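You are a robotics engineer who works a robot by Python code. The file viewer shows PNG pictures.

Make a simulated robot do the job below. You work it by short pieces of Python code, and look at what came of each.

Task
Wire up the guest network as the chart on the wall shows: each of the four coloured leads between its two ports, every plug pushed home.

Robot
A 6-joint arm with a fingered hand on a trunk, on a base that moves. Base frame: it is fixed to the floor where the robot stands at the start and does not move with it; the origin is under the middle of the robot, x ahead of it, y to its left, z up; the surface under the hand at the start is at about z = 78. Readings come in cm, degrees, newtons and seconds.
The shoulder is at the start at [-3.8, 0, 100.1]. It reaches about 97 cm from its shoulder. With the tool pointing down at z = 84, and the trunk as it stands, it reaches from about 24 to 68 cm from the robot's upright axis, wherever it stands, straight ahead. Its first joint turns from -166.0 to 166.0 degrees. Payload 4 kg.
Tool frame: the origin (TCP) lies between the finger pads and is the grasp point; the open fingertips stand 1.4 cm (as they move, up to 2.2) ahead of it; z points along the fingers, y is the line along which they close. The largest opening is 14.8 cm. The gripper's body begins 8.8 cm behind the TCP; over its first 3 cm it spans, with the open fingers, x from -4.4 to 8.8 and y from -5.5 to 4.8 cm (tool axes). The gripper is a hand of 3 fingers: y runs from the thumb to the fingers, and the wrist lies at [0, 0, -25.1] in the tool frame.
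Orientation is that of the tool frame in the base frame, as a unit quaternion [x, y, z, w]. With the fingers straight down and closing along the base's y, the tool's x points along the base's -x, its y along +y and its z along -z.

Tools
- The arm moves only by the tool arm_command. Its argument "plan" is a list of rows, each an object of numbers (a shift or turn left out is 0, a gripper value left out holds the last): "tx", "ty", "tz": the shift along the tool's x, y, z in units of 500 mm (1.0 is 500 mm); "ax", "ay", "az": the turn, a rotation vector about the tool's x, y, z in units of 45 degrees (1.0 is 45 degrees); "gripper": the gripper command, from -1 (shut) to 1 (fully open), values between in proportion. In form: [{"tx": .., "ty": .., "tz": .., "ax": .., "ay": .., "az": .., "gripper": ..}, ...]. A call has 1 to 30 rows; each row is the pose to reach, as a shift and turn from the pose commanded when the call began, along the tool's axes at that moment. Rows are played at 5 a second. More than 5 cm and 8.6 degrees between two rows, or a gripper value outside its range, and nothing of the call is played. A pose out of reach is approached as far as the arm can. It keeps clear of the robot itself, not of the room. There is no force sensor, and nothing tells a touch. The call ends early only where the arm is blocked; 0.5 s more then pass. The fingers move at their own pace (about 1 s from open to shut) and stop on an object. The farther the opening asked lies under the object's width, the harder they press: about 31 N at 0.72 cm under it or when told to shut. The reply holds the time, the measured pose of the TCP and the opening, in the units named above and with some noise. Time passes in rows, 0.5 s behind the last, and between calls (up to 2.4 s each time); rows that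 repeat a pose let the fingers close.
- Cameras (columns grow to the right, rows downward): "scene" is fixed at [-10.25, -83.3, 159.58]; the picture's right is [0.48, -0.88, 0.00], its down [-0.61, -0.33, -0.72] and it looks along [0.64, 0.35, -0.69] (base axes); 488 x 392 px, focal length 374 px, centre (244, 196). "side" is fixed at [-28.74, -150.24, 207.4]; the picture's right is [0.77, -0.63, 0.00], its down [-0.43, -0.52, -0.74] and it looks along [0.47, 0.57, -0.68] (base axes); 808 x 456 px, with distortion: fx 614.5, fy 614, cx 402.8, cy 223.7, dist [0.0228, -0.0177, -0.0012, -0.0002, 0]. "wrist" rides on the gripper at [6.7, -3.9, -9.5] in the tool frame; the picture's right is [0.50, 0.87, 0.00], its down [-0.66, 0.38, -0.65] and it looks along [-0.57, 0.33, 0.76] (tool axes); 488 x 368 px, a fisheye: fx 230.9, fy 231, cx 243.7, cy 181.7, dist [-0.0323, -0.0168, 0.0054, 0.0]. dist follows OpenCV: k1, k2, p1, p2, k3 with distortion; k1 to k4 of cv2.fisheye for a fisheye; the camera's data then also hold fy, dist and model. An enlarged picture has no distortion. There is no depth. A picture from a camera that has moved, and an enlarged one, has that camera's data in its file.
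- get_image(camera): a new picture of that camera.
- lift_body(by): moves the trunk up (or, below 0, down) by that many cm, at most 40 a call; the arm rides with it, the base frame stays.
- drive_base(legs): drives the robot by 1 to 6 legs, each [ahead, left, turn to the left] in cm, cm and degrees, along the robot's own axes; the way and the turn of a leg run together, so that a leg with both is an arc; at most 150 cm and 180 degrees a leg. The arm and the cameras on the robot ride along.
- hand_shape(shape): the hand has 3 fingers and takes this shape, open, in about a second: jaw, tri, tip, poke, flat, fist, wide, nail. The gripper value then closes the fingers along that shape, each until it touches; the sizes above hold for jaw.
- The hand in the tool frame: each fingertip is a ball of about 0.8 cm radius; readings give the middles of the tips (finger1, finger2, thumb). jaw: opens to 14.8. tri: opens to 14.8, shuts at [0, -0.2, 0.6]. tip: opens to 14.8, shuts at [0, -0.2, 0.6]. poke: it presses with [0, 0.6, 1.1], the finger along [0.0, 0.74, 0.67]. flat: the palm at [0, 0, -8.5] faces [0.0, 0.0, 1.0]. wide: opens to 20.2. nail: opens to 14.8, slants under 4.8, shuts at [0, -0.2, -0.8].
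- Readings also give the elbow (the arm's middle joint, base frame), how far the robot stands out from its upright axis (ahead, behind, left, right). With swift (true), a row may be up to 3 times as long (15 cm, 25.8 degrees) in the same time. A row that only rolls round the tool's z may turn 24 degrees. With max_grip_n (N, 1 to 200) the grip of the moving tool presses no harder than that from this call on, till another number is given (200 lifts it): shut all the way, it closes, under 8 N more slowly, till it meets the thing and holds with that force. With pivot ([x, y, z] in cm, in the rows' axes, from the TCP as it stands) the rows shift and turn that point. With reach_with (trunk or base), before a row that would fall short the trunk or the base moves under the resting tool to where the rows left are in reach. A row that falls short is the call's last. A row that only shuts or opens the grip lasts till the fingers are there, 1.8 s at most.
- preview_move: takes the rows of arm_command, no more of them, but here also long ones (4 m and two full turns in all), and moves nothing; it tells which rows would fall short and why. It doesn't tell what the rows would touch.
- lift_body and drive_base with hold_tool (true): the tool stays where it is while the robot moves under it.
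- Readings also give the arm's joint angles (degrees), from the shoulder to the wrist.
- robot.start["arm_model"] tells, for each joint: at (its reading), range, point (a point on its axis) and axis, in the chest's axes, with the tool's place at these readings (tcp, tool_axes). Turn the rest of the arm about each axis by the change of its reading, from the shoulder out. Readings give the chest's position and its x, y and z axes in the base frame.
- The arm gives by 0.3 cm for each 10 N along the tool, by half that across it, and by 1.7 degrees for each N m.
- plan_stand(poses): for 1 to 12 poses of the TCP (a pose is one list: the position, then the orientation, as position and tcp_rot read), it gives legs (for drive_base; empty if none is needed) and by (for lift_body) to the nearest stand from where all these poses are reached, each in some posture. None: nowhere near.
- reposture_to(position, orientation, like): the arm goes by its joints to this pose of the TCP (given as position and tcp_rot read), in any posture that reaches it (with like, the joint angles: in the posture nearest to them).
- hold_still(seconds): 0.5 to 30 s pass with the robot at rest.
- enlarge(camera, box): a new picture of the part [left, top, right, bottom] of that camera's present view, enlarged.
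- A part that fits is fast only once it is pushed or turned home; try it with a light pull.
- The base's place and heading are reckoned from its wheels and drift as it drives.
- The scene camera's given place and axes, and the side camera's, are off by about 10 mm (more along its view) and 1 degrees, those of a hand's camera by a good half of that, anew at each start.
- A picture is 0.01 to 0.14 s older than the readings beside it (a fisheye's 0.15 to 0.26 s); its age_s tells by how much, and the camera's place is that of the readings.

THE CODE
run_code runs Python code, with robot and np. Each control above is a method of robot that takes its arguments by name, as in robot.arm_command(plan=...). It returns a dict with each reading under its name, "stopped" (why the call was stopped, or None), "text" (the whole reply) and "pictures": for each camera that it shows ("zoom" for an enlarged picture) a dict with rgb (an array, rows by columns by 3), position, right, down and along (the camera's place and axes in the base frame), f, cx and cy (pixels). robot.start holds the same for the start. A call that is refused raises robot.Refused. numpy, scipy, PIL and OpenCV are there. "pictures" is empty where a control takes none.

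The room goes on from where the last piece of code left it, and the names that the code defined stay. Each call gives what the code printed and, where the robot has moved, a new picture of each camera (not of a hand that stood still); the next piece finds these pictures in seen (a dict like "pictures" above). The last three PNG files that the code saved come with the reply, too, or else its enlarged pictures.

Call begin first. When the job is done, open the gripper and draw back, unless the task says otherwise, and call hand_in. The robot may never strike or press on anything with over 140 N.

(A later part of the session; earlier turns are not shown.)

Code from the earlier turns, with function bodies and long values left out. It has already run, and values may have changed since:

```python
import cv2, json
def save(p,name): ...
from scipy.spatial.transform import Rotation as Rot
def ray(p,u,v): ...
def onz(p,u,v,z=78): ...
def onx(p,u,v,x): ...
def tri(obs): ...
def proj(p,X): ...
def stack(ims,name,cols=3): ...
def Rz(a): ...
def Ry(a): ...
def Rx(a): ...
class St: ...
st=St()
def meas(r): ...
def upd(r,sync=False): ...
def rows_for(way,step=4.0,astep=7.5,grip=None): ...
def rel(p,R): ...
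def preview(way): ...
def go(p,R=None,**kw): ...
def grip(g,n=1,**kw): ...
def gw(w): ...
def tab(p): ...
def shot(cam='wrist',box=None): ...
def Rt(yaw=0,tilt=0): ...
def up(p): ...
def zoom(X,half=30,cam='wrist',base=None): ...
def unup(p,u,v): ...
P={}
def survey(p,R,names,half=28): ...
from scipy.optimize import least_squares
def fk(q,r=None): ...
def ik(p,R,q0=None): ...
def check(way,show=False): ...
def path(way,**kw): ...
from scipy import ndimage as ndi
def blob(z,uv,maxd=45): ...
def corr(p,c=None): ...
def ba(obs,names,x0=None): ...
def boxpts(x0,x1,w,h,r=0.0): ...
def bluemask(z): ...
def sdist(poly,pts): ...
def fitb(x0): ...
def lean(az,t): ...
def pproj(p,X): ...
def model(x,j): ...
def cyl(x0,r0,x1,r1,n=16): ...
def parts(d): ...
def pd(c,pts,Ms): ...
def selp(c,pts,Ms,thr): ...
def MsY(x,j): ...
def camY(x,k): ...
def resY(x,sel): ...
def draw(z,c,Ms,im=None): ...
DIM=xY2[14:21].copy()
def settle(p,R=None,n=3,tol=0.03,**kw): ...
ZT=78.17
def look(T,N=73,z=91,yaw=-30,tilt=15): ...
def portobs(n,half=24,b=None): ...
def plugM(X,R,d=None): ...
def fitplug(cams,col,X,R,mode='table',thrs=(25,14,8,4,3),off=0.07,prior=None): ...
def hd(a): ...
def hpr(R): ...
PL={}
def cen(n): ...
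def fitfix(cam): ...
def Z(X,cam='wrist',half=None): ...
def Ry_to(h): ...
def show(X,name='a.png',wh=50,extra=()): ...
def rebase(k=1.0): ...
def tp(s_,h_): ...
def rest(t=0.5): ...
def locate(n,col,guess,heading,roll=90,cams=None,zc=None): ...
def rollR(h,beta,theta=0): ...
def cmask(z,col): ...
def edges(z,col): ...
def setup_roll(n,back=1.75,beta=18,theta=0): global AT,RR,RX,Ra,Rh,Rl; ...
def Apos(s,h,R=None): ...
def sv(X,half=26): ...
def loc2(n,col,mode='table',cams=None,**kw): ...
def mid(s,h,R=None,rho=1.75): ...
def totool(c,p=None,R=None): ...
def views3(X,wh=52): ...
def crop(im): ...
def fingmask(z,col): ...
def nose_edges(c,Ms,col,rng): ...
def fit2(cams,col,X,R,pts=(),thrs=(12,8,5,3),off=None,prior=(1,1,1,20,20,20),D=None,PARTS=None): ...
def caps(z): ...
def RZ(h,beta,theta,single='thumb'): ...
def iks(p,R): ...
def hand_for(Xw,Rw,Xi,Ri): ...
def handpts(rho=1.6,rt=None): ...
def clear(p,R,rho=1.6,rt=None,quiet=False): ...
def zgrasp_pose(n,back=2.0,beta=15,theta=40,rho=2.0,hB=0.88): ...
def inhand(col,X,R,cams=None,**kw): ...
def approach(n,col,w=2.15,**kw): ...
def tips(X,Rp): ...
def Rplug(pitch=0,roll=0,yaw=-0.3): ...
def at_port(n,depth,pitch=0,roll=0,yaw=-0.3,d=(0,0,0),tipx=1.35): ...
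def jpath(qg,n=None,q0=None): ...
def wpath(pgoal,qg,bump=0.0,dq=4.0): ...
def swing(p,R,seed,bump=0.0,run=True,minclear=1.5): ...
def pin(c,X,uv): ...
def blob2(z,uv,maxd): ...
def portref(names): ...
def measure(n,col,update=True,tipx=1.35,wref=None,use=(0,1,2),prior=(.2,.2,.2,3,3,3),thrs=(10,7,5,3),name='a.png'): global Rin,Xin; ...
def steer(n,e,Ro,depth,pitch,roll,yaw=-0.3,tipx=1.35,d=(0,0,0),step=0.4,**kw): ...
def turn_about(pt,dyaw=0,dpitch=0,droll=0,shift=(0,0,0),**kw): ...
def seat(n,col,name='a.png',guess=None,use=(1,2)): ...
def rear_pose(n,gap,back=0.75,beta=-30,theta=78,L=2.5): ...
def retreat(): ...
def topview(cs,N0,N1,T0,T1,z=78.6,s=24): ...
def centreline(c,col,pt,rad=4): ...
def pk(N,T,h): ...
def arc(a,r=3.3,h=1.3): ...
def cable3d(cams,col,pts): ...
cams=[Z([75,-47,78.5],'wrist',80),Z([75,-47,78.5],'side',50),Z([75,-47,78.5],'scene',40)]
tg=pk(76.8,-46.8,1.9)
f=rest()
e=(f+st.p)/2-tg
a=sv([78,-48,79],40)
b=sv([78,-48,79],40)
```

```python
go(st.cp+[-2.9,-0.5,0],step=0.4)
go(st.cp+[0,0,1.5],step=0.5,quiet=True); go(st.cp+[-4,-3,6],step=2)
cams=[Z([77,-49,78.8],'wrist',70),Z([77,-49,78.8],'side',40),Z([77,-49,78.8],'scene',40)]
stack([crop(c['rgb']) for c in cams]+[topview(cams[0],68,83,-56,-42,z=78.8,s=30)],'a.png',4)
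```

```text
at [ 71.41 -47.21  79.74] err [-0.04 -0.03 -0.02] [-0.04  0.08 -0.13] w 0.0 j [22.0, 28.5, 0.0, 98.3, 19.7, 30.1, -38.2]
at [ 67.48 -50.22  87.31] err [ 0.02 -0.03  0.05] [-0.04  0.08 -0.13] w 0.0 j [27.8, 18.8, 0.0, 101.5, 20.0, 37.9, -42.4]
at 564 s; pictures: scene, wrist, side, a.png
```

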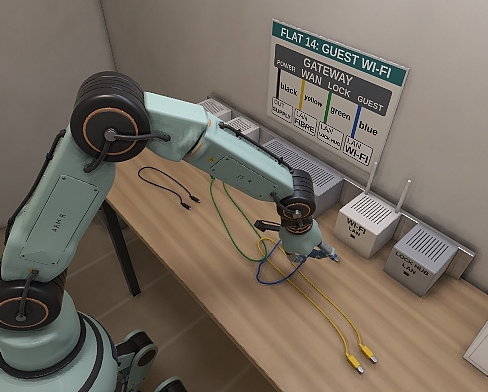

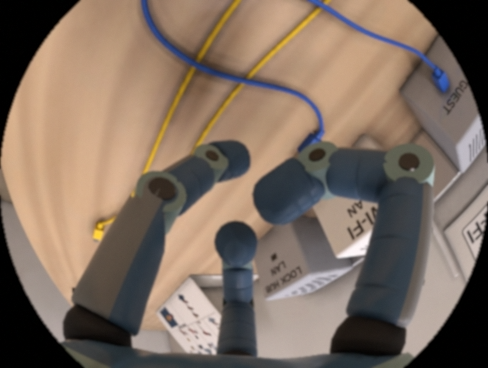

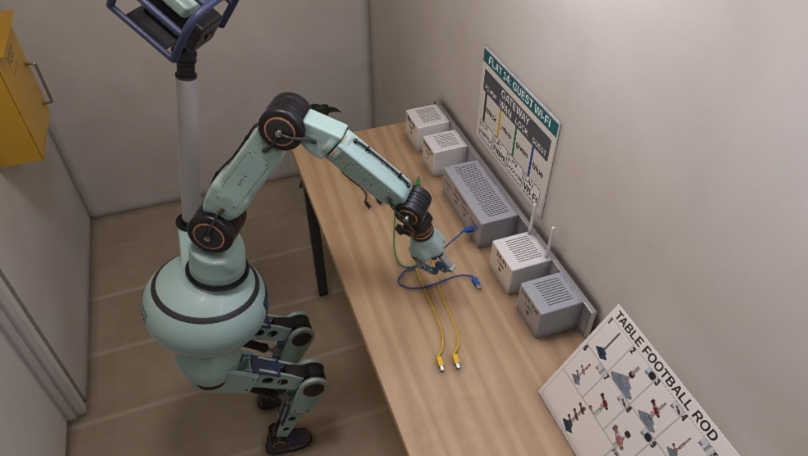

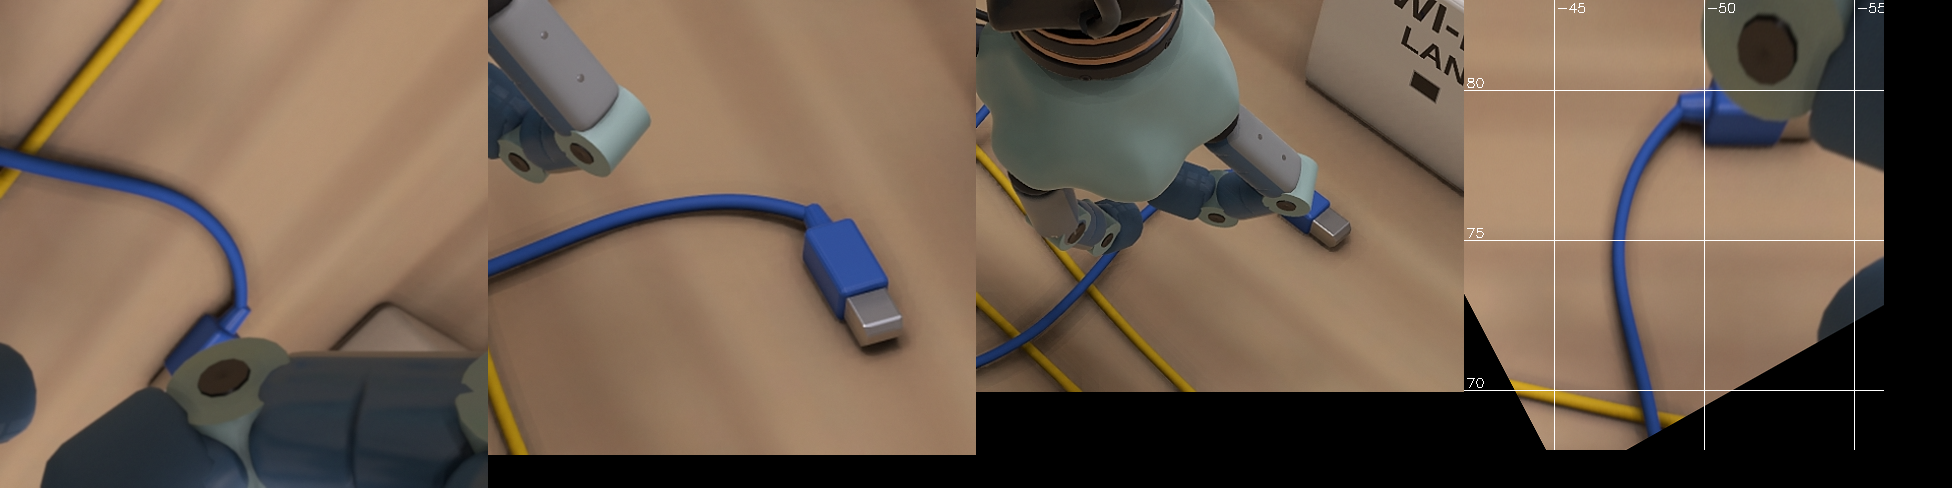

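```python
go(st.cp+[-2,-3,0],step=2)
cams=[Z([79.3,-51.5,78.8],'wrist',45),Z([79.3,-51.5,78.8],'side',28)]
PL['bA']=(np.array([79.2,-52.6,ZT+0.62]),Rz(-92))
ims=loc2('bA','blue',cams=cams,thrs=(30,20,14,8,4,3))
stack([crop(i) for i in ims],'a.png')
for th in(40,45,50):
    p,R=zgrasp_pose('bA',beta=0,theta=th,hB=1.0,back=1.9); clear(p,R,2.0); print(iks(p,R))
```

```text
at [ 65.27 -53.18  87.32] err [-0.18  0.01  0.06] [-0.03  0.07 -0.22] w 0.0 j [32.4, 18.9, 0.0, 102.1, 22.6, 38.7, -48.6]
bA [ 79.16 -52.76  78.8 ] [-90.81   0.     0.  ] sd [0.11 0.07 0.05 1.   1.   0.34]
table: [('f1tip', np.float64(0.0)), ('f2tip', np.float64(0.0)), ('f2dip', np.float64(0.62)), ('f1dip', np.float64(0.62))] boxes: [('f2pip', np.float64(0.98)), ('f2lobe', np.float64(1.22)), ('palm', np.float64(1.72))]
[[6, 47, 0, 69, -47, 59, -69], [6, 46, 0, 69, 133, -59, 111]]
table: [('f1tip', np.float64(-0.02)), ('f2tip', np.float64(-0.02)), ('f2dip', np.float64(0.46)), ('f1dip', np.float64(0.46))] boxes: [('f2pip', np.float64(0.98)), ('f2lobe', np.float64(1.21)), ('palm', np.float64(1.63))]
[[4, 48, 0, 69, -53, 61, -64], [4, 48, 0, 69, 127, -61, 116]]
table: [('f1tip', np.float64(-0.03)), ('f2tip', np.float64(-0.03)), ('f2dip', np.float64(0.29)), ('f1dip', np.float64(0.29))] boxes: [('f2pip', np.float64(0.98)), ('f2lobe', np.float64(1.21)), ('palm', np.float64(1.62))]
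[[3, 49, 0, 69, -58, 63, -59], [3, 49, 0, 69, 122, -63, 121]]
at 565 s; pictures: scene, wrist, side, a.png
```

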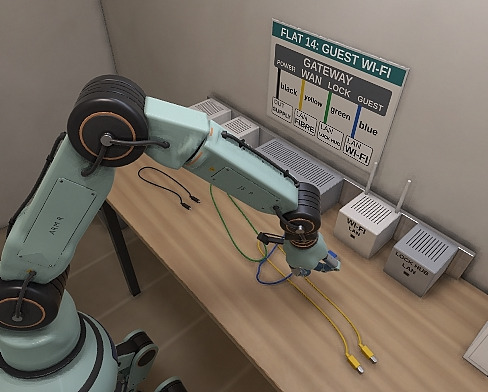

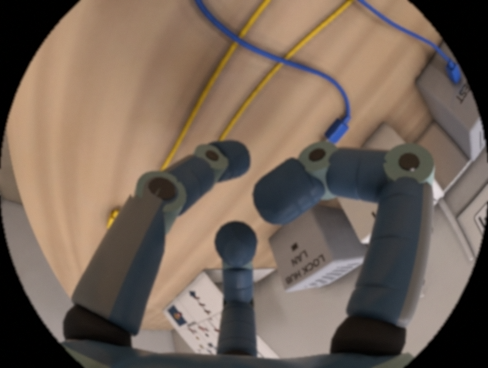

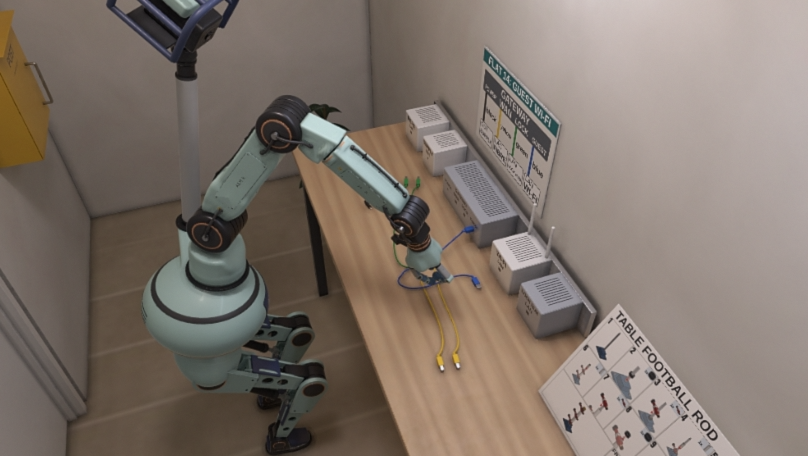

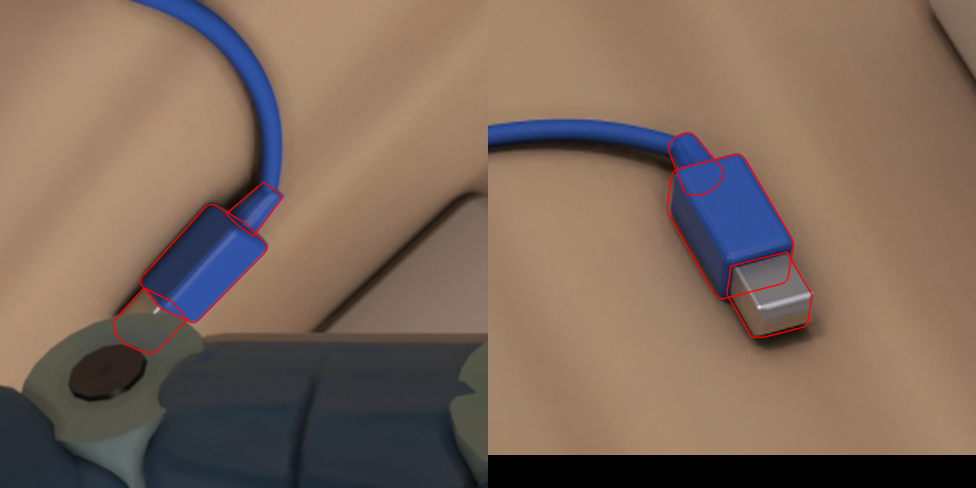

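```python
go(st.cp+[0,3,5],step=3,quiet=True)
upd(robot.hand_shape(shape='jaw')); grip(gw(2.9),4)
KW=dict(beta=0,theta=40,hB=1.08,back=2.1)
p,R=zgrasp_pose('bA',**KW)
swing(p+[-4,0,6],R,[6,47,0,69,-47,59,-69],bump=1)
go(p+[-0.5,0,3.5],R,step=1.5)
ims=loc2('bA','blue'); stack(ims+[sv(p+[0,4,4],70)],'a.png')
```

```text
grip 2.9 [[1.92, 1.04, 0.61], [-2.01, 1.15, 0.6], [0.01, -2.23, 0.64]] None
goal [  6.39  35.31   0.    80.35 -47.    58.23 -68.88] min clear [6.21 5.12] n 17 j3 max 100.12853992533337
at [ 75.23 -51.    86.02] err [ 0.05 -0.18 -0.15] [ 0.08  0.2  -0.23] w 2.92 j [6.6, 35.7, 0.0, 79.9, -46.9, 58.4, -69.1]
at [ 78.65 -51.1   83.49] err [-0.04 -0.27 -0.18] [ 0.05  0.15 -0.35] w 2.92 j [6.1, 42.9, 0.0, 69.9, -45.6, 60.8, -70.9]
bA [ 79.41 -52.51  78.73] [-90.98   0.     0.  ] sd [0.08 0.07 0.1  1.   1.   0.23]
at 575 s; pictures: scene, wrist, side, a.png
```

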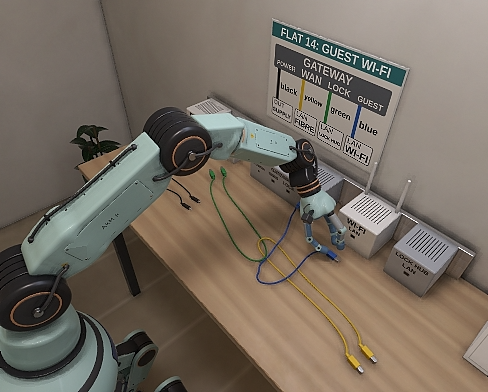

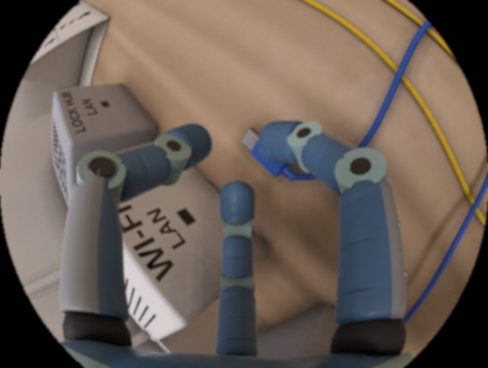

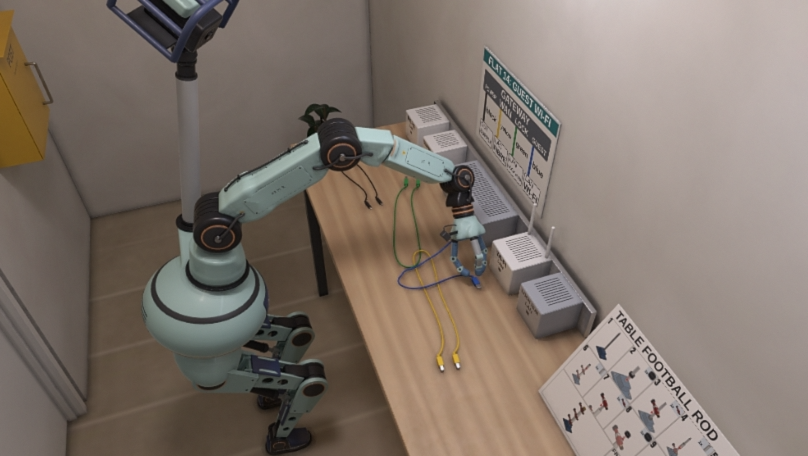

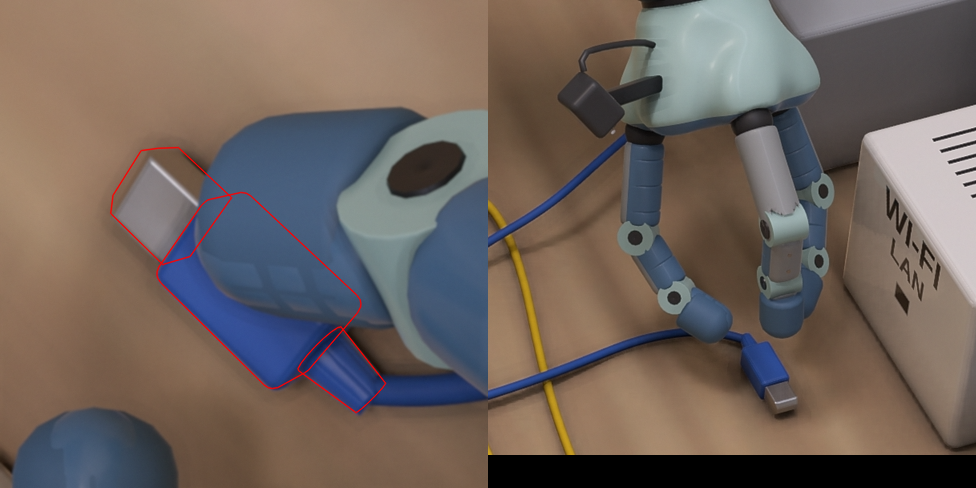

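```python
ims=approach('bA','blue',w=2.6,**KW); stack(ims+[sv(cen('bA'),26)],'a.png')
```

```text
table: [('f1tip', np.float64(0.05)), ('f2tip', np.float64(0.05)), ('f2dip', np.float64(0.67)), ('f1dip', np.float64(0.67))] boxes: [('f2pip', np.float64(0.68)), ('f2lobe', np.float64(0.94)), ('palm', np.float64(1.47))]
grip 3.07 [[2.01, 1.23, 0.62], [-2.05, 1.12, 0.58], [-0.02, -2.28, 0.61]] None
grip 2.63 [[1.72, 1.06, 0.59], [-1.74, 0.99, 0.57], [-0.02, -2.04, 0.53]] None
rest [ 79.52 -50.52  82.49] fk [ 79.55 -50.51  82.5 ] cmd [ 79.44 -50.39  82.6 ]
bA [ 79.25 -52.39  78.76] [-90.56   0.     0.  ] sd [0.08 0.07 0.06 1.   1.   0.2 ]
rest [ 79.2  -50.53  80.33] fk [ 79.23 -50.49  80.37] cmd [ 79.27 -50.45  80.17]
bA [ 79.28 -52.38  78.77] [-91.36   0.     0.  ] sd [0.08 0.07 0.05 1.   1.   0.25]
tips [[-2.18, -1.92, 0.44], [-2.26, 1.71, 0.45], [0.13, -0.07, 2.41]]
at 579 s; pictures: scene, wrist, side, a.png
```

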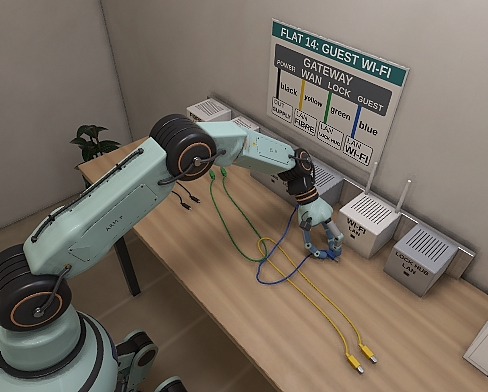

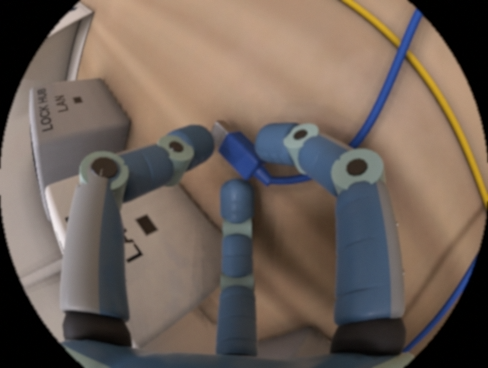

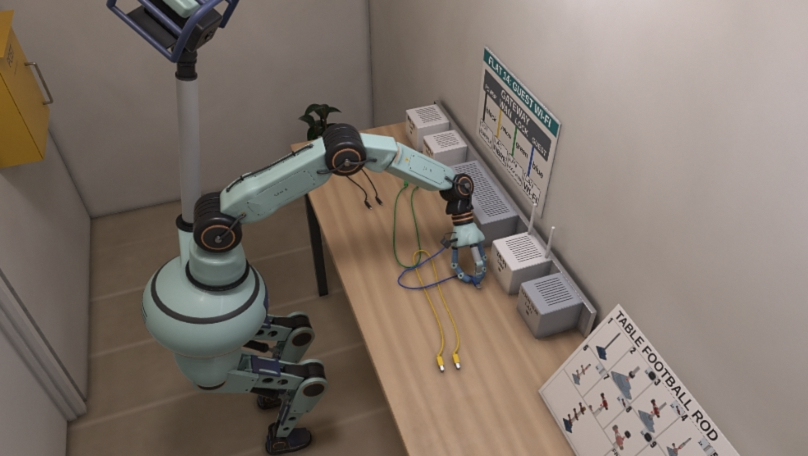

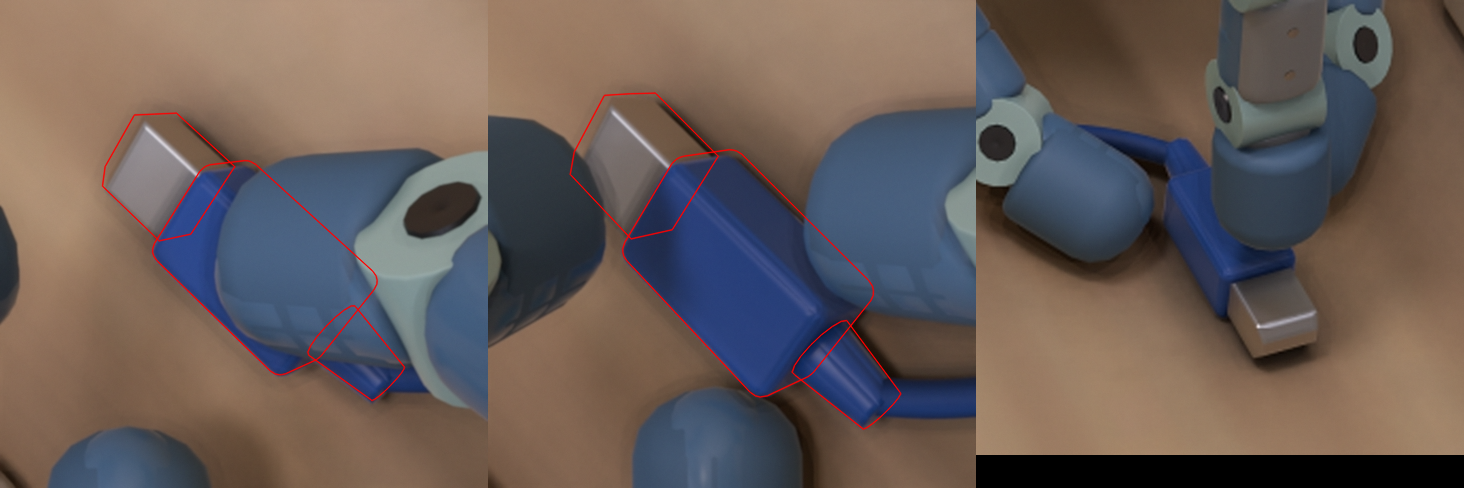

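```python
X,Rp=PL['bA']
go(st.cp+[0.08,-0.12,-0.2],step=0.2); print(tips(X,Rp))
grip(gw(2.2),3,max_grip_n=4); print(tips(X,Rp))
go(st.cp+[0,0,-0.14],step=0.2); print(tips(X,Rp))
grip(gw(1.8),3); print(tips(X,Rp))
grip(gw(1.4),3); print(tips(X,Rp))
ims=loc2('bA','blue'); stack(ims+[sv(cen('bA'),26)],'a.png'); print(tips(*PL['bA']))
```

```text
at [ 79.28 -50.6   80.06] err [-0.06 -0.03  0.09] [-0.    0.04 -0.19] w 2.58 j [5.6, 46.4, 0.0, 69.1, -46.9, 58.8, -68.6]
[[-2.11, -1.84, 0.17], [-2.18, 1.79, 0.18], [0.2, 0.01, 2.14]]
grip 2.06 [[1.64, 0.91, 0.58], [-1.62, 1.02, 0.64], [-0.01, -1.85, 0.61]] None
[[-2.1, -1.68, 0.28], [-2.18, 1.58, 0.16], [0.02, -0.0, 2.03]]
at [ 79.18 -50.57  79.86] err [-0.17  0.    0.03] [-0.    0.04 -0.19] w 2.12 j [5.6, 46.5, 0.0, 69.1, -47.0, 58.7, -68.4]
[[-2.12, -1.79, 0.07], [-2.11, 1.45, 0.04], [-0.0, -0.12, 1.82]]
grip 1.83 [[1.54, 0.81, 0.64], [-1.49, 0.87, 0.63], [0.05, -1.75, 0.64]] None
[[-2.02, -1.7, 0.05], [-2.11, 1.33, 0.02], [-0.08, -0.19, 1.7]]
grip 1.78 [[1.38, 0.71, 0.52], [-1.39, 0.64, 0.51], [-0.07, -1.32, 0.42]] None
[[-1.96, -1.51, 0.18], [-1.94, 1.26, 0.23], [-0.49, -0.05, 1.56]]
bA [ 78.78 -52.33  78.86] [-93.04   0.     0.  ] sd [0.12 0.09 0.16 1.   1.   0.8 ]
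[[-1.89, -1.06, 0.08], [-1.96, 1.71, 0.13], [-0.46, 0.45, 1.46]]
at 583 s; pictures: scene, wrist, side, a.png
```

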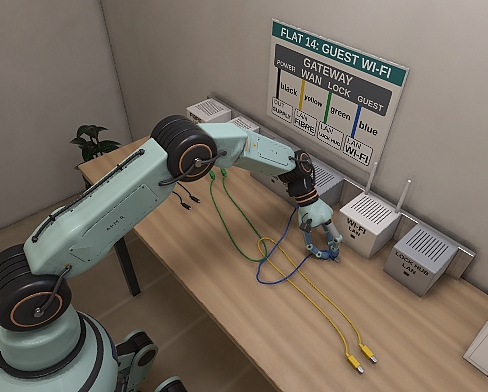

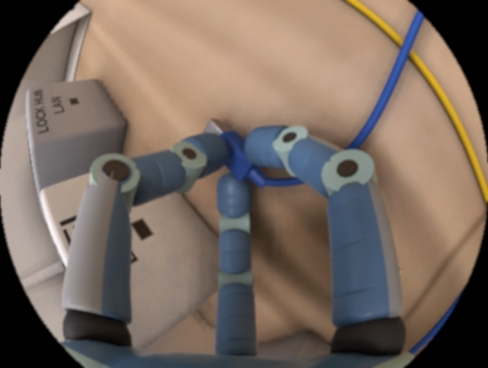

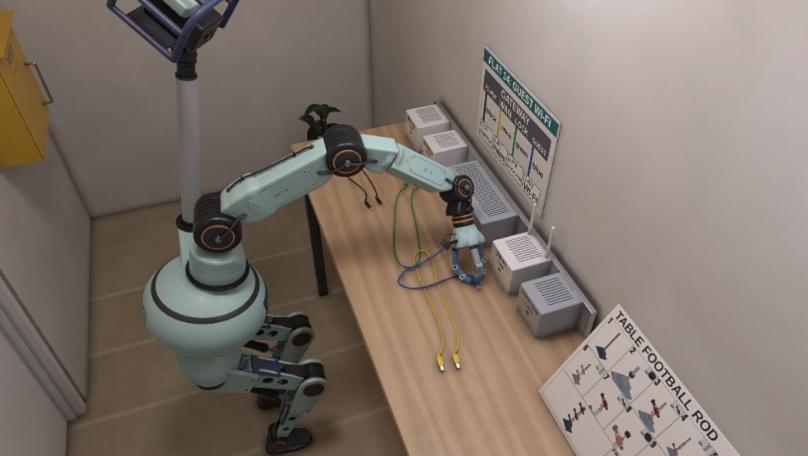

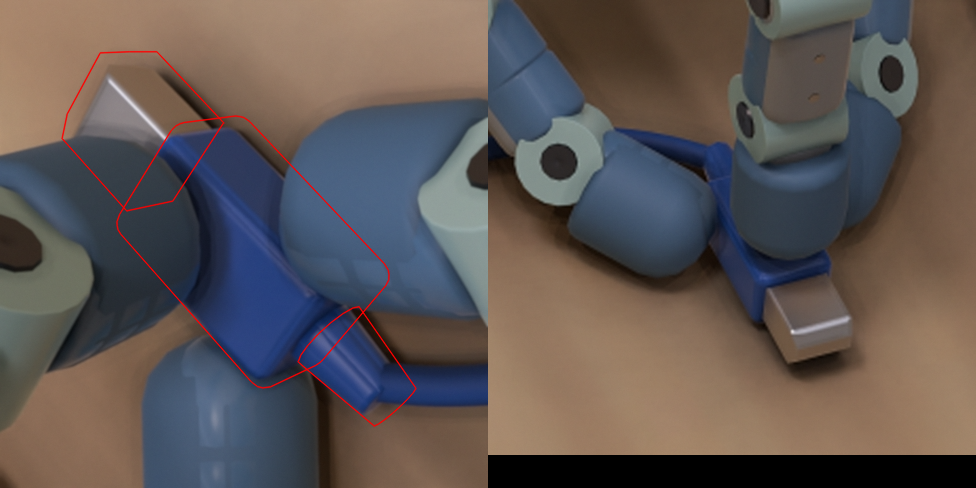

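```python
grip(gw(1.05),3); print(tips(X,Rp))
X0=X.copy(); X0[0]=st.p[0]
Xin,Rin=st.R.T@(X0-st.p),st.R.T@Rp; print(Xin)
go(st.cp+[0,0,1.5],step=0.5,quiet=True); go(st.cp+[-3,0,4],step=1)
V=views3(st.p+st.R@(Xin-Rin[:,0]*0.6))
Xi,Ri,ims=inhand('blue',Xin,Rin,[totool(z) for z in V],off=[.05,.15,.15]); stack(ims,'a.png')
```

```text
grip 1.73 [[1.38, 0.71, 0.52], [-1.39, 0.64, 0.51], [-0.07, -1.32, 0.42]] None
[[-1.96, -1.51, 0.19], [-1.95, 1.27, 0.24], [-0.49, -0.04, 1.57]]
[-0.02 -0.69  1.94]
at [ 76.08 -50.73  85.41] err [-0.27 -0.16  0.08] [ 0.03 -0.17 -0.11] w 1.73 j [6.1, 37.0, 0.0, 78.4, -47.0, 58.4, -68.9]
in hand [ 0.04 -0.81  1.74] world [ 76.02 -52.47  84.59] [-93.16  -4.94   2.91] sd [0.06 0.05 0.1  0.91 1.4  0.96]
  tips in plug frame [[-1.88, -1.41, 0.19], [-1.95, 1.36, 0.12], [-0.34, 0.16, 1.37]]
at 592 s; pictures: scene, wrist, side, a.png
```

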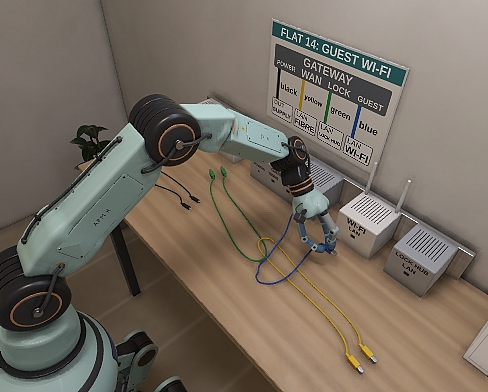

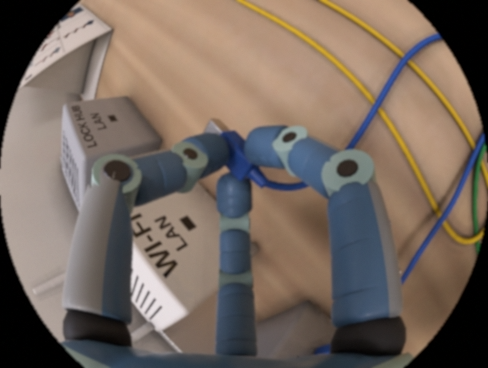

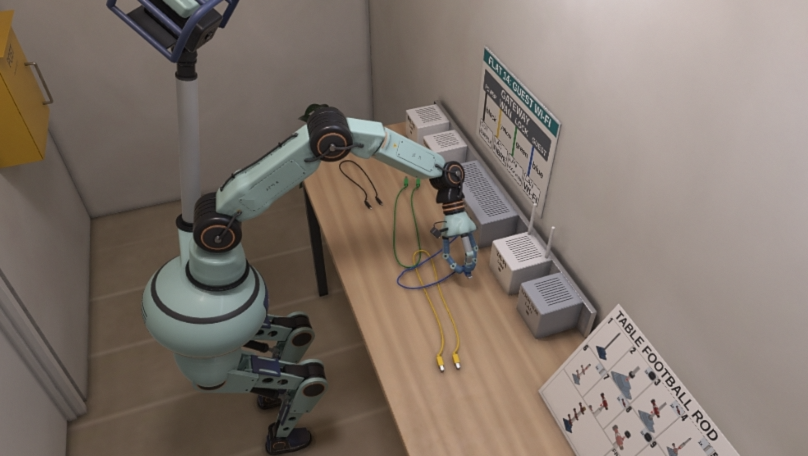

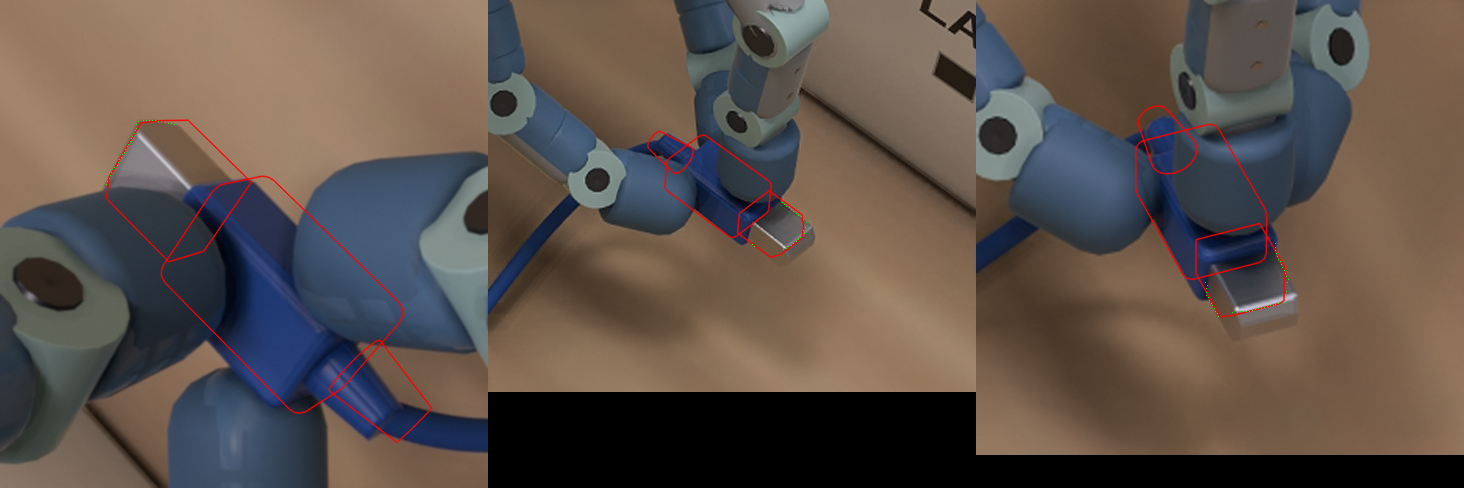

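```python
p,R=at_port('WIFI',-6,0,0,d=(0,0,2)); print(p,iks(p,R)); 
pp,RR=at_port('WIFI',0.7,0,0); clear(pp,RR,1.5,1.3); print(iks(pp,RR))
swing(p,R,[27,28,0,95,-112,-23,-85],bump=1)
V=views3(st.p+st.R@(Xin-Rin[:,0]*0.3),45)
M=plugM(st.p+st.R@Xin,st.R@Rin)
stack([crop(draw(z,z,M)) for z in V],'a.png')
```

```text
[ 76.25 -52.65  86.  ] [[30, 26, 0, 102, -101, -24, -99], [30, 26, 0, 102, 79, 24, 81]]
table: [('f2tip', np.float64(4.07)), ('f1tip', np.float64(4.07)), ('f2dip', np.float64(4.69)), ('f1dip', np.float64(4.69))] boxes: [('thdip', np.float64(0.08)), ('thtip', np.float64(0.33)), ('thmid', np.float64(0.46))]
[[26, 34, 0, 89, -112, -23, -85], [26, 34, 0, 89, 68, 23, 95]]
goal [  30.11   25.76    0.    102.38 -101.15  -24.33  -98.94] min clear [5.55 4.38] n 21 j3 max 106.76903442435031
at [ 76.07 -52.65  86.07] err [-0.18 -0.    0.07] [ 0.08 -0.24  0.14] w 1.73 j [30.2, 25.5, 0.0, 102.9, -100.3, -24.4, -100.0]
at 599 s; pictures: scene, wrist, side, a.png
```

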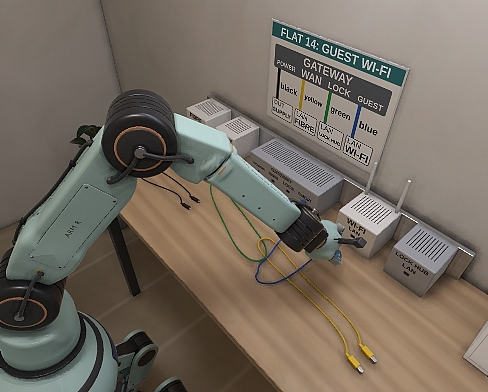

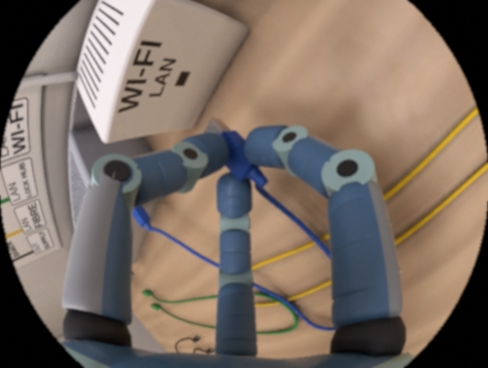

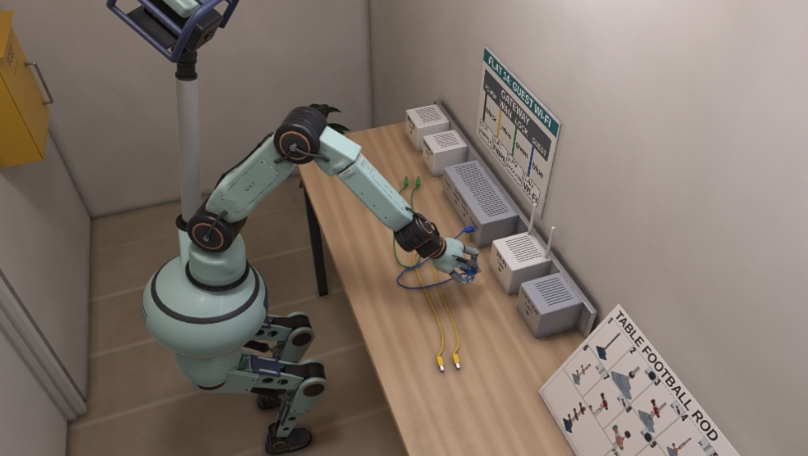

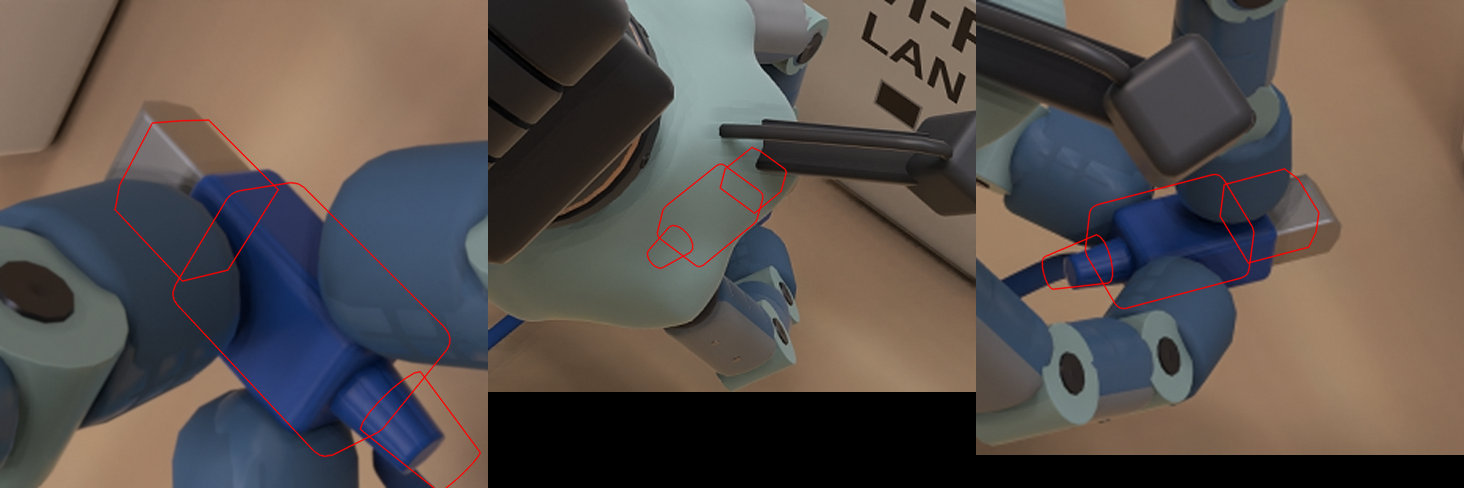

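```python
Vt=[totool(V[0]),totool(V[2])]
pts=[(0,[-3.54,0,0],np.array([423,454.])),(1,[-3.54,0,0],np.array([96+160,271.]))]
Xi,Ri,ims=inhand('blue',Xin+Rin[:,0]*0.35,Rin,Vt,pts=pts,off=[.04,.15],thrs=(10,7,5,3),prior=(.4,.4,.4,5,5,5)); stack(ims,'a.png'); print(fit2.off)
```

```text
in hand [-0.37 -0.83  2.73] world [ 78.46 -52.26  84.52] [-0.32  3.22 -4.48] sd [0.05 0.04 0.06 0.27 0.75 0.61]
  tips in plug frame [[-2.61, -1.82, 0.41], [-2.6, 0.94, 0.68], [-1.22, -0.47, 1.98]]
[[ 0.01  0.    0.  ]
 [-0.06 -0.06 -0.05]]
at 599 s; pictures: a.png
```

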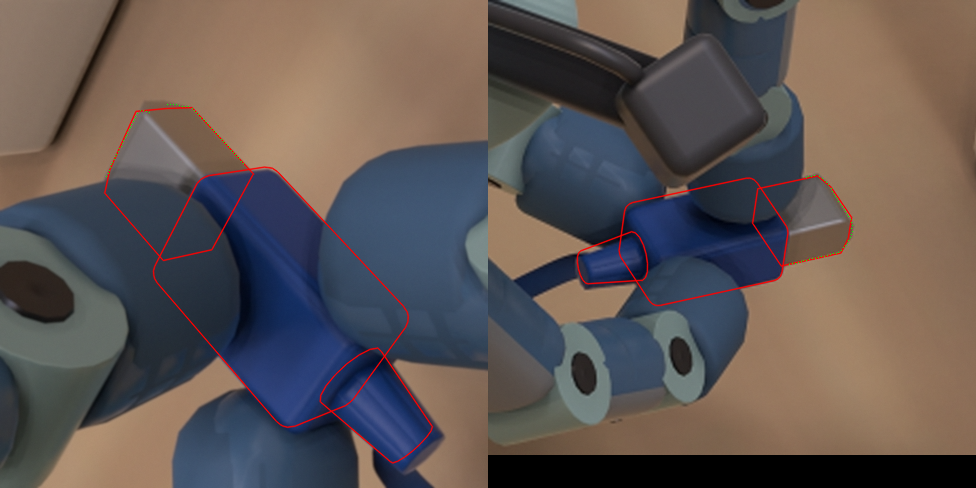

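```python
X1=Xin+Rin[:,0]*0.35; X1[0]=0
Xi,Ri,ims=inhand('blue',X1,Rin,Vt,pts=pts,off=[.03,.15],thrs=(12,9,7,5,3),prior=(.01,.4,.4,5,3,3)); stack(ims,'a.png'); print(fit2.off)
```

```text
in hand [-0.   -0.83  2.7 ] world [ 78.44 -52.63  84.55] [-0.18  3.39 -4.04] sd [0.01 0.03 0.05 0.27 0.75 0.6 ]
  tips in plug frame [[-2.6, -1.44, 0.41], [-2.59, 1.31, 0.66], [-1.22, -0.09, 1.98]]
[[ 0.36  0.   -0.  ]
 [ 0.18 -0.03  0.08]]
at 599 s; pictures: a.png
```

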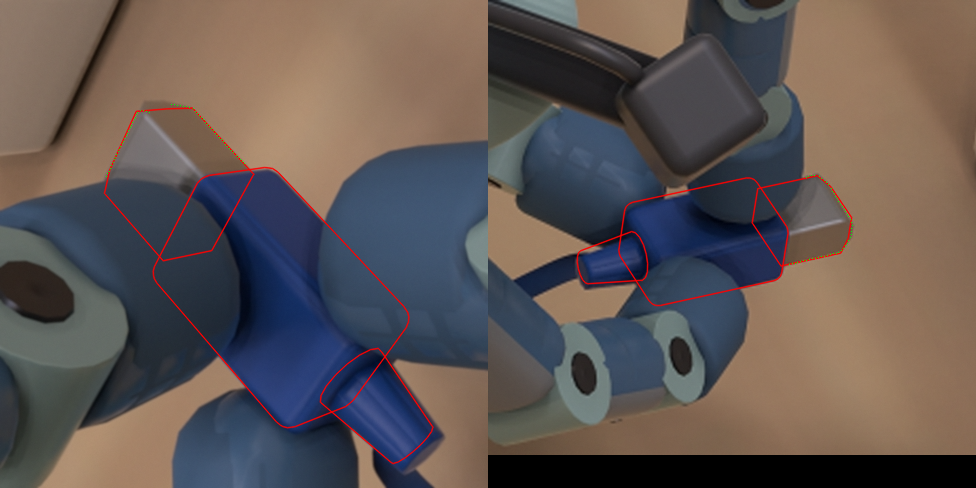

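```python
def rob(r,s=0.7): return np.sign(r)*np.sqrt(2*s*s*(np.sqrt(1+(r/s)**2)-1))
def fit2(cams,col,X,R,pts=(),thrs=(12,8,5,3),off=None,prior=(1,1,1,20,20,20),D=None,PARTS=None,con=None,nose=0.6):
    E=[edges(c,col) for c in cams]; n=len(cams); X=np.array(X,float); pr=np.array(prior,float)
    off=np.array([0.02 if c['cam']=='wrist' else 0.2 for c in cams] if off is None else off).repeat(3)
    base=PARTS or (parts(DIM) if col!='black' else BLK)
    def pose(x): return X+x[:3],Rot.from_rotvec(np.radians(x[3:6])).as_matrix()@R
    def MM(x): Xo,Ro=pose(x); return [m@Ro.T+Xo for m in base]
    def cam(x,k):
        c=dict(cams[k]); c['position']=c['position']+x[6+3*k:9+3*k]; return c
    def fp(x):
        Xo,Ro=pose(x); return np.array([pproj(cam(x,k),(Ro@np.array(m)+Xo)[None])[0]-uv for k,m,uv in pts]).ravel()
    cf=(lambda x:con(*pose(x))) if con else (lambda x:[])
    x=np.zeros(6+3*n)
    for c in cams:
        if c.get('_f') is None: c['_f']=fingmask(c,col)
    if len(pts): x=least_squares(lambda x:np.r_[fp(x)/3,x[:6]/pr,x[6:]/off,cf(x)],x).x
    for thr in thrs:
        M=MM(x); sel=[E[k][selp(cam(x,k),E[k],M,thr)] if len(E[k]) else E[k] for k in range(n)]; NE=[nose_edges(cam(x,k),M,col,max(thr,4)) for k in range(n)]
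        def f(x):
            M=MM(x)
            return np.r_[rob(np.concatenate([np.r_[pd(cam(x,k),sel[k],M)*0.35,sdist(pproj(cam(x,k),M[2]),NE[k])*nose] for k in range(n)]))*0.5,fp(x)/2,x[:6]/pr,x[6:]/off,cf(x)]
        s=least_squares(f,x,max_nfev=15); x=s.x
    Xo,Ro=pose(x); M=MM(x); ims=[]
    for k in range(n):
        im=draw(cams[k],cam(x,k),M)
        for p in NE[k]: im[int(round(p[1])),int(round(p[0]))]=(0,255,0)
        ims.append(crop(im))
    fit2.sd=np.sqrt(np.diag(np.linalg.inv(s.jac.T@s.jac)))[:6]; fit2.off=x[6:].reshape(-1,3); fit2.cams=[cam(x,k) for k in range(n)]
    return Xo,Ro,ims
def paircon(ax=1,sd=0.03):
    ft=np.array(st.r['fingertips'],float); m=(ft[0]+ft[1])/2
    return lambda X,R:[(R.T@(m-X))[ax]/sd]
pts2=pts+[(0,[1.15,-0.585,0.4],np.array([145,113.])),(0,[1.15,-0.585,-0.4],np.array([196,107.]))]
Xi,Ri,ims=inhand('blue',X1,Rin,Vt,pts=pts2,off=[.02,.15],thrs=(7,5,3),prior=(.2,.4,.4,5,4,4),con=paircon(),nose=0.3); stack([cv2.resize(i,None,fx=1.5,fy=1.5) for i in ims],'a.png'); print(fit2.off)
```

```text
in hand [-0.08 -0.89  2.2 ] world [ 78.16 -52.55  84.96] [ 1.56  4.74 -2.36] sd [0.02 0.02 0.04 0.47 1.01 0.93]
  tips in plug frame [[-2.34, -1.42, -0.0], [-2.25, 1.34, 0.17], [-0.95, -0.06, 1.56]]
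[[ 0.02 -0.    0.  ]
 [-0.13 -0.02 -0.08]]
at 599 s; pictures: a.png
```

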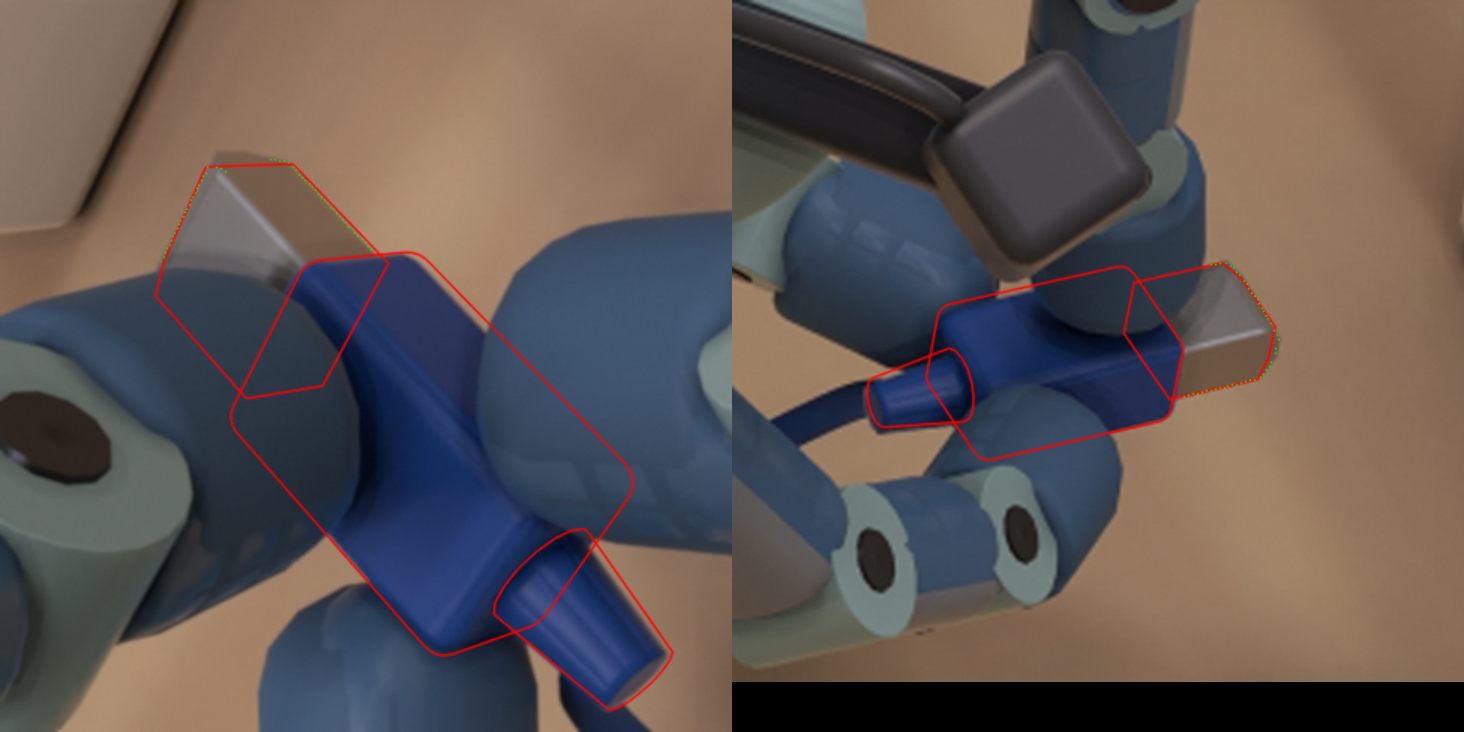

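```python
Xin,Rin=Xi,Ri
p,R=at_port('WIFI',-1.3,0,0); clear(p,R,1.5,1.3); go(p,R,step=1.0,astep=3); rest()
def portrel(n,wref=None):
    """port position from the wrist picture, nearest to the stored one"""
    z=Z(P[n],'wrist',40); b=blob(z,proj(z,P[n])[0],45)
    w_,h_=(0.65,0.65) if n in('POWER','SUPPLY') else (1.31,0.89)
    q=proj(z,P[n]+np.array([[0,a*w_/2,c*h_/2] for a,c in((1,1),(1,-1),(-1,-1),(-1,1))])); A=cv2.contourArea(q.astype(np.float32))*(np.pi/4 if w_<1 else 1)
    if b is None: print('no blob'); return None,z
    o=pin(z,P[n],b[1]); print('area ratio',b[2]/A,'port shift',-o); return P[n]-o,z
Pp,z=portrel('WIFI')
e,Ro=measure('WIFI','blue',update=False,use=(0,2),prior=(.03,.03,.03,1,1,1),thrs=(5,3),name=None or 'a.png')
print('kin',st.p+st.R@(Xin+Rin[:,0]*1.35)-P['WIFI'])
```

```text
table: [('f1tip', np.float64(3.88)), ('f2tip', np.float64(4.0)), ('f1dip', np.float64(4.31)), ('f2dip', np.float64(4.53))] boxes: [('thdip', np.float64(2.73)), ('thtip', np.float64(2.78)), ('thmid', np.float64(3.25))]
at [ 80.48 -52.81  83.74] err [-0.06 -0.09 -0.14] [-0.02  0.35  0.11] w 1.73 j [28.6, 32.2, 0.0, 97.3, -86.7, -25.0, -108.9]
rest [ 80.51 -52.85  83.75] fk [ 80.49 -52.74  83.78] cmd [ 80.54 -52.71  83.88]
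area ratio 0.9695883071435429 port shift [-0.05  0.12  0.04]
wrist pinned on WIFI [ 0.04 -0.11 -0.04]
tip-port [-1.36 -0.1  -0.18] hpr [-0.21  0.49 -0.13] sd [0.02 0.02 0.02 0.93 0.56 0.49] moved [-0.04  0.02 -0.05] off 0.02
kin [-1.33 -0.13 -0.14]
at 603 s; pictures: scene, wrist, side, a.png
```

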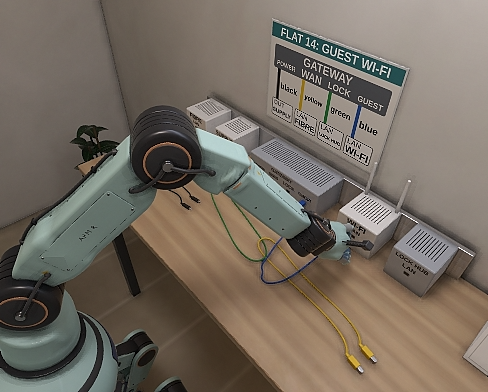

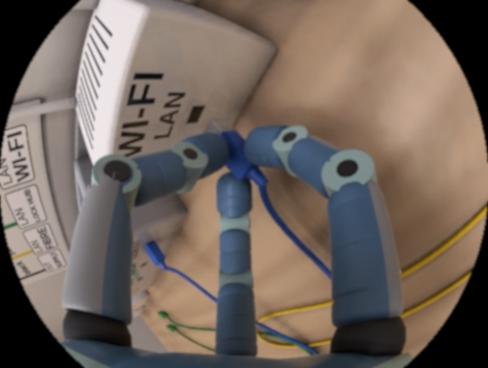

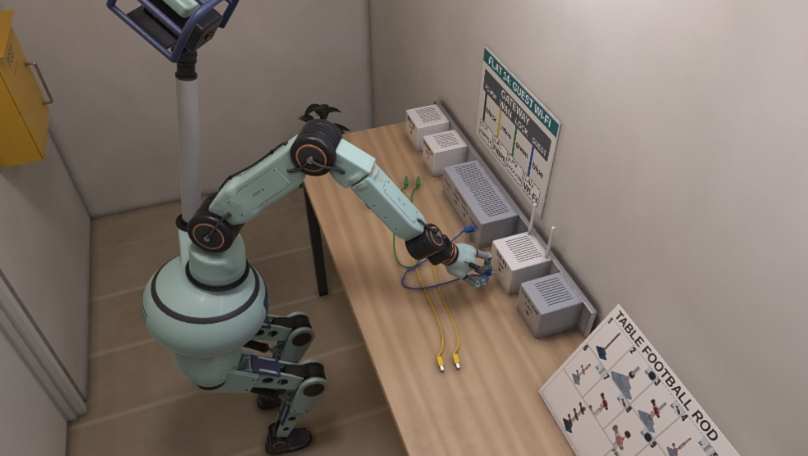

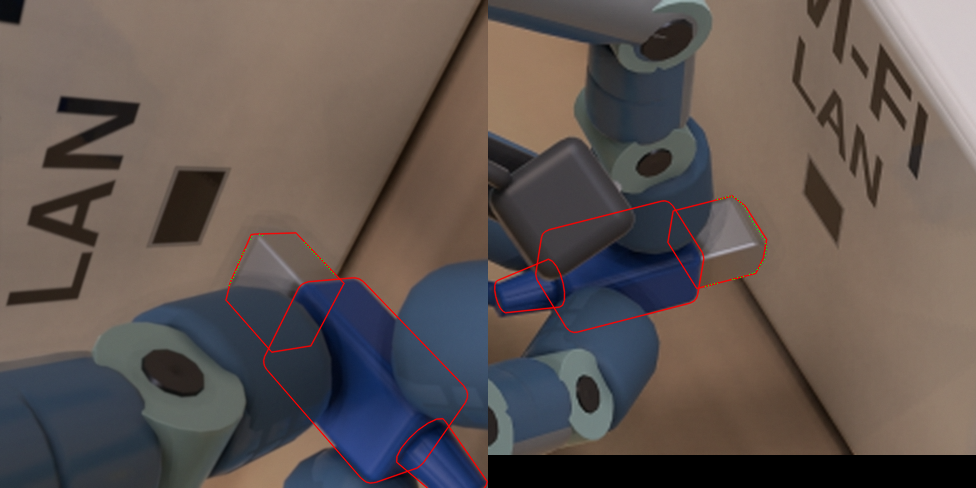

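```python
steer('WIFI',np.array([-1.3,-0.2,-0.18]),Ro,-0.3,0,0); rest()
Pp,z=portrel('WIFI')
e,Ro=measure('WIFI','blue',update=False,use=(0,2),prior=(.15,.15,.15,1,1,1),thrs=(7,5,3))
print('kin',st.p+st.R@(Xin+Rin[:,0]*1.35)-P['WIFI'])
```

```text
at [ 81.4  -52.37  84.03] err [-0.13  0.13 -0.  ] [-0.1   0.04  0.15] w 1.73 j [27.9, 32.6, 0.0, 96.1, -86.4, -24.6, -108.4]
rest [ 81.38 -52.39  84.03] fk [ 81.31 -52.46  83.98] cmd [ 81.53 -52.51  84.03]
area ratio 0.8391620947890158 port shift [0.04 0.05 0.07]
tip-port [-0.43  0.34  0.01] hpr [-1.19 -0.88 -0.14] sd [0.05 0.07 0.08 0.92 0.53 0.45] moved [ 0.02  0.   -0.16] off 0.13
kin [-0.45  0.33  0.17]
at 608 s; pictures: scene, wrist, side, a.png
```

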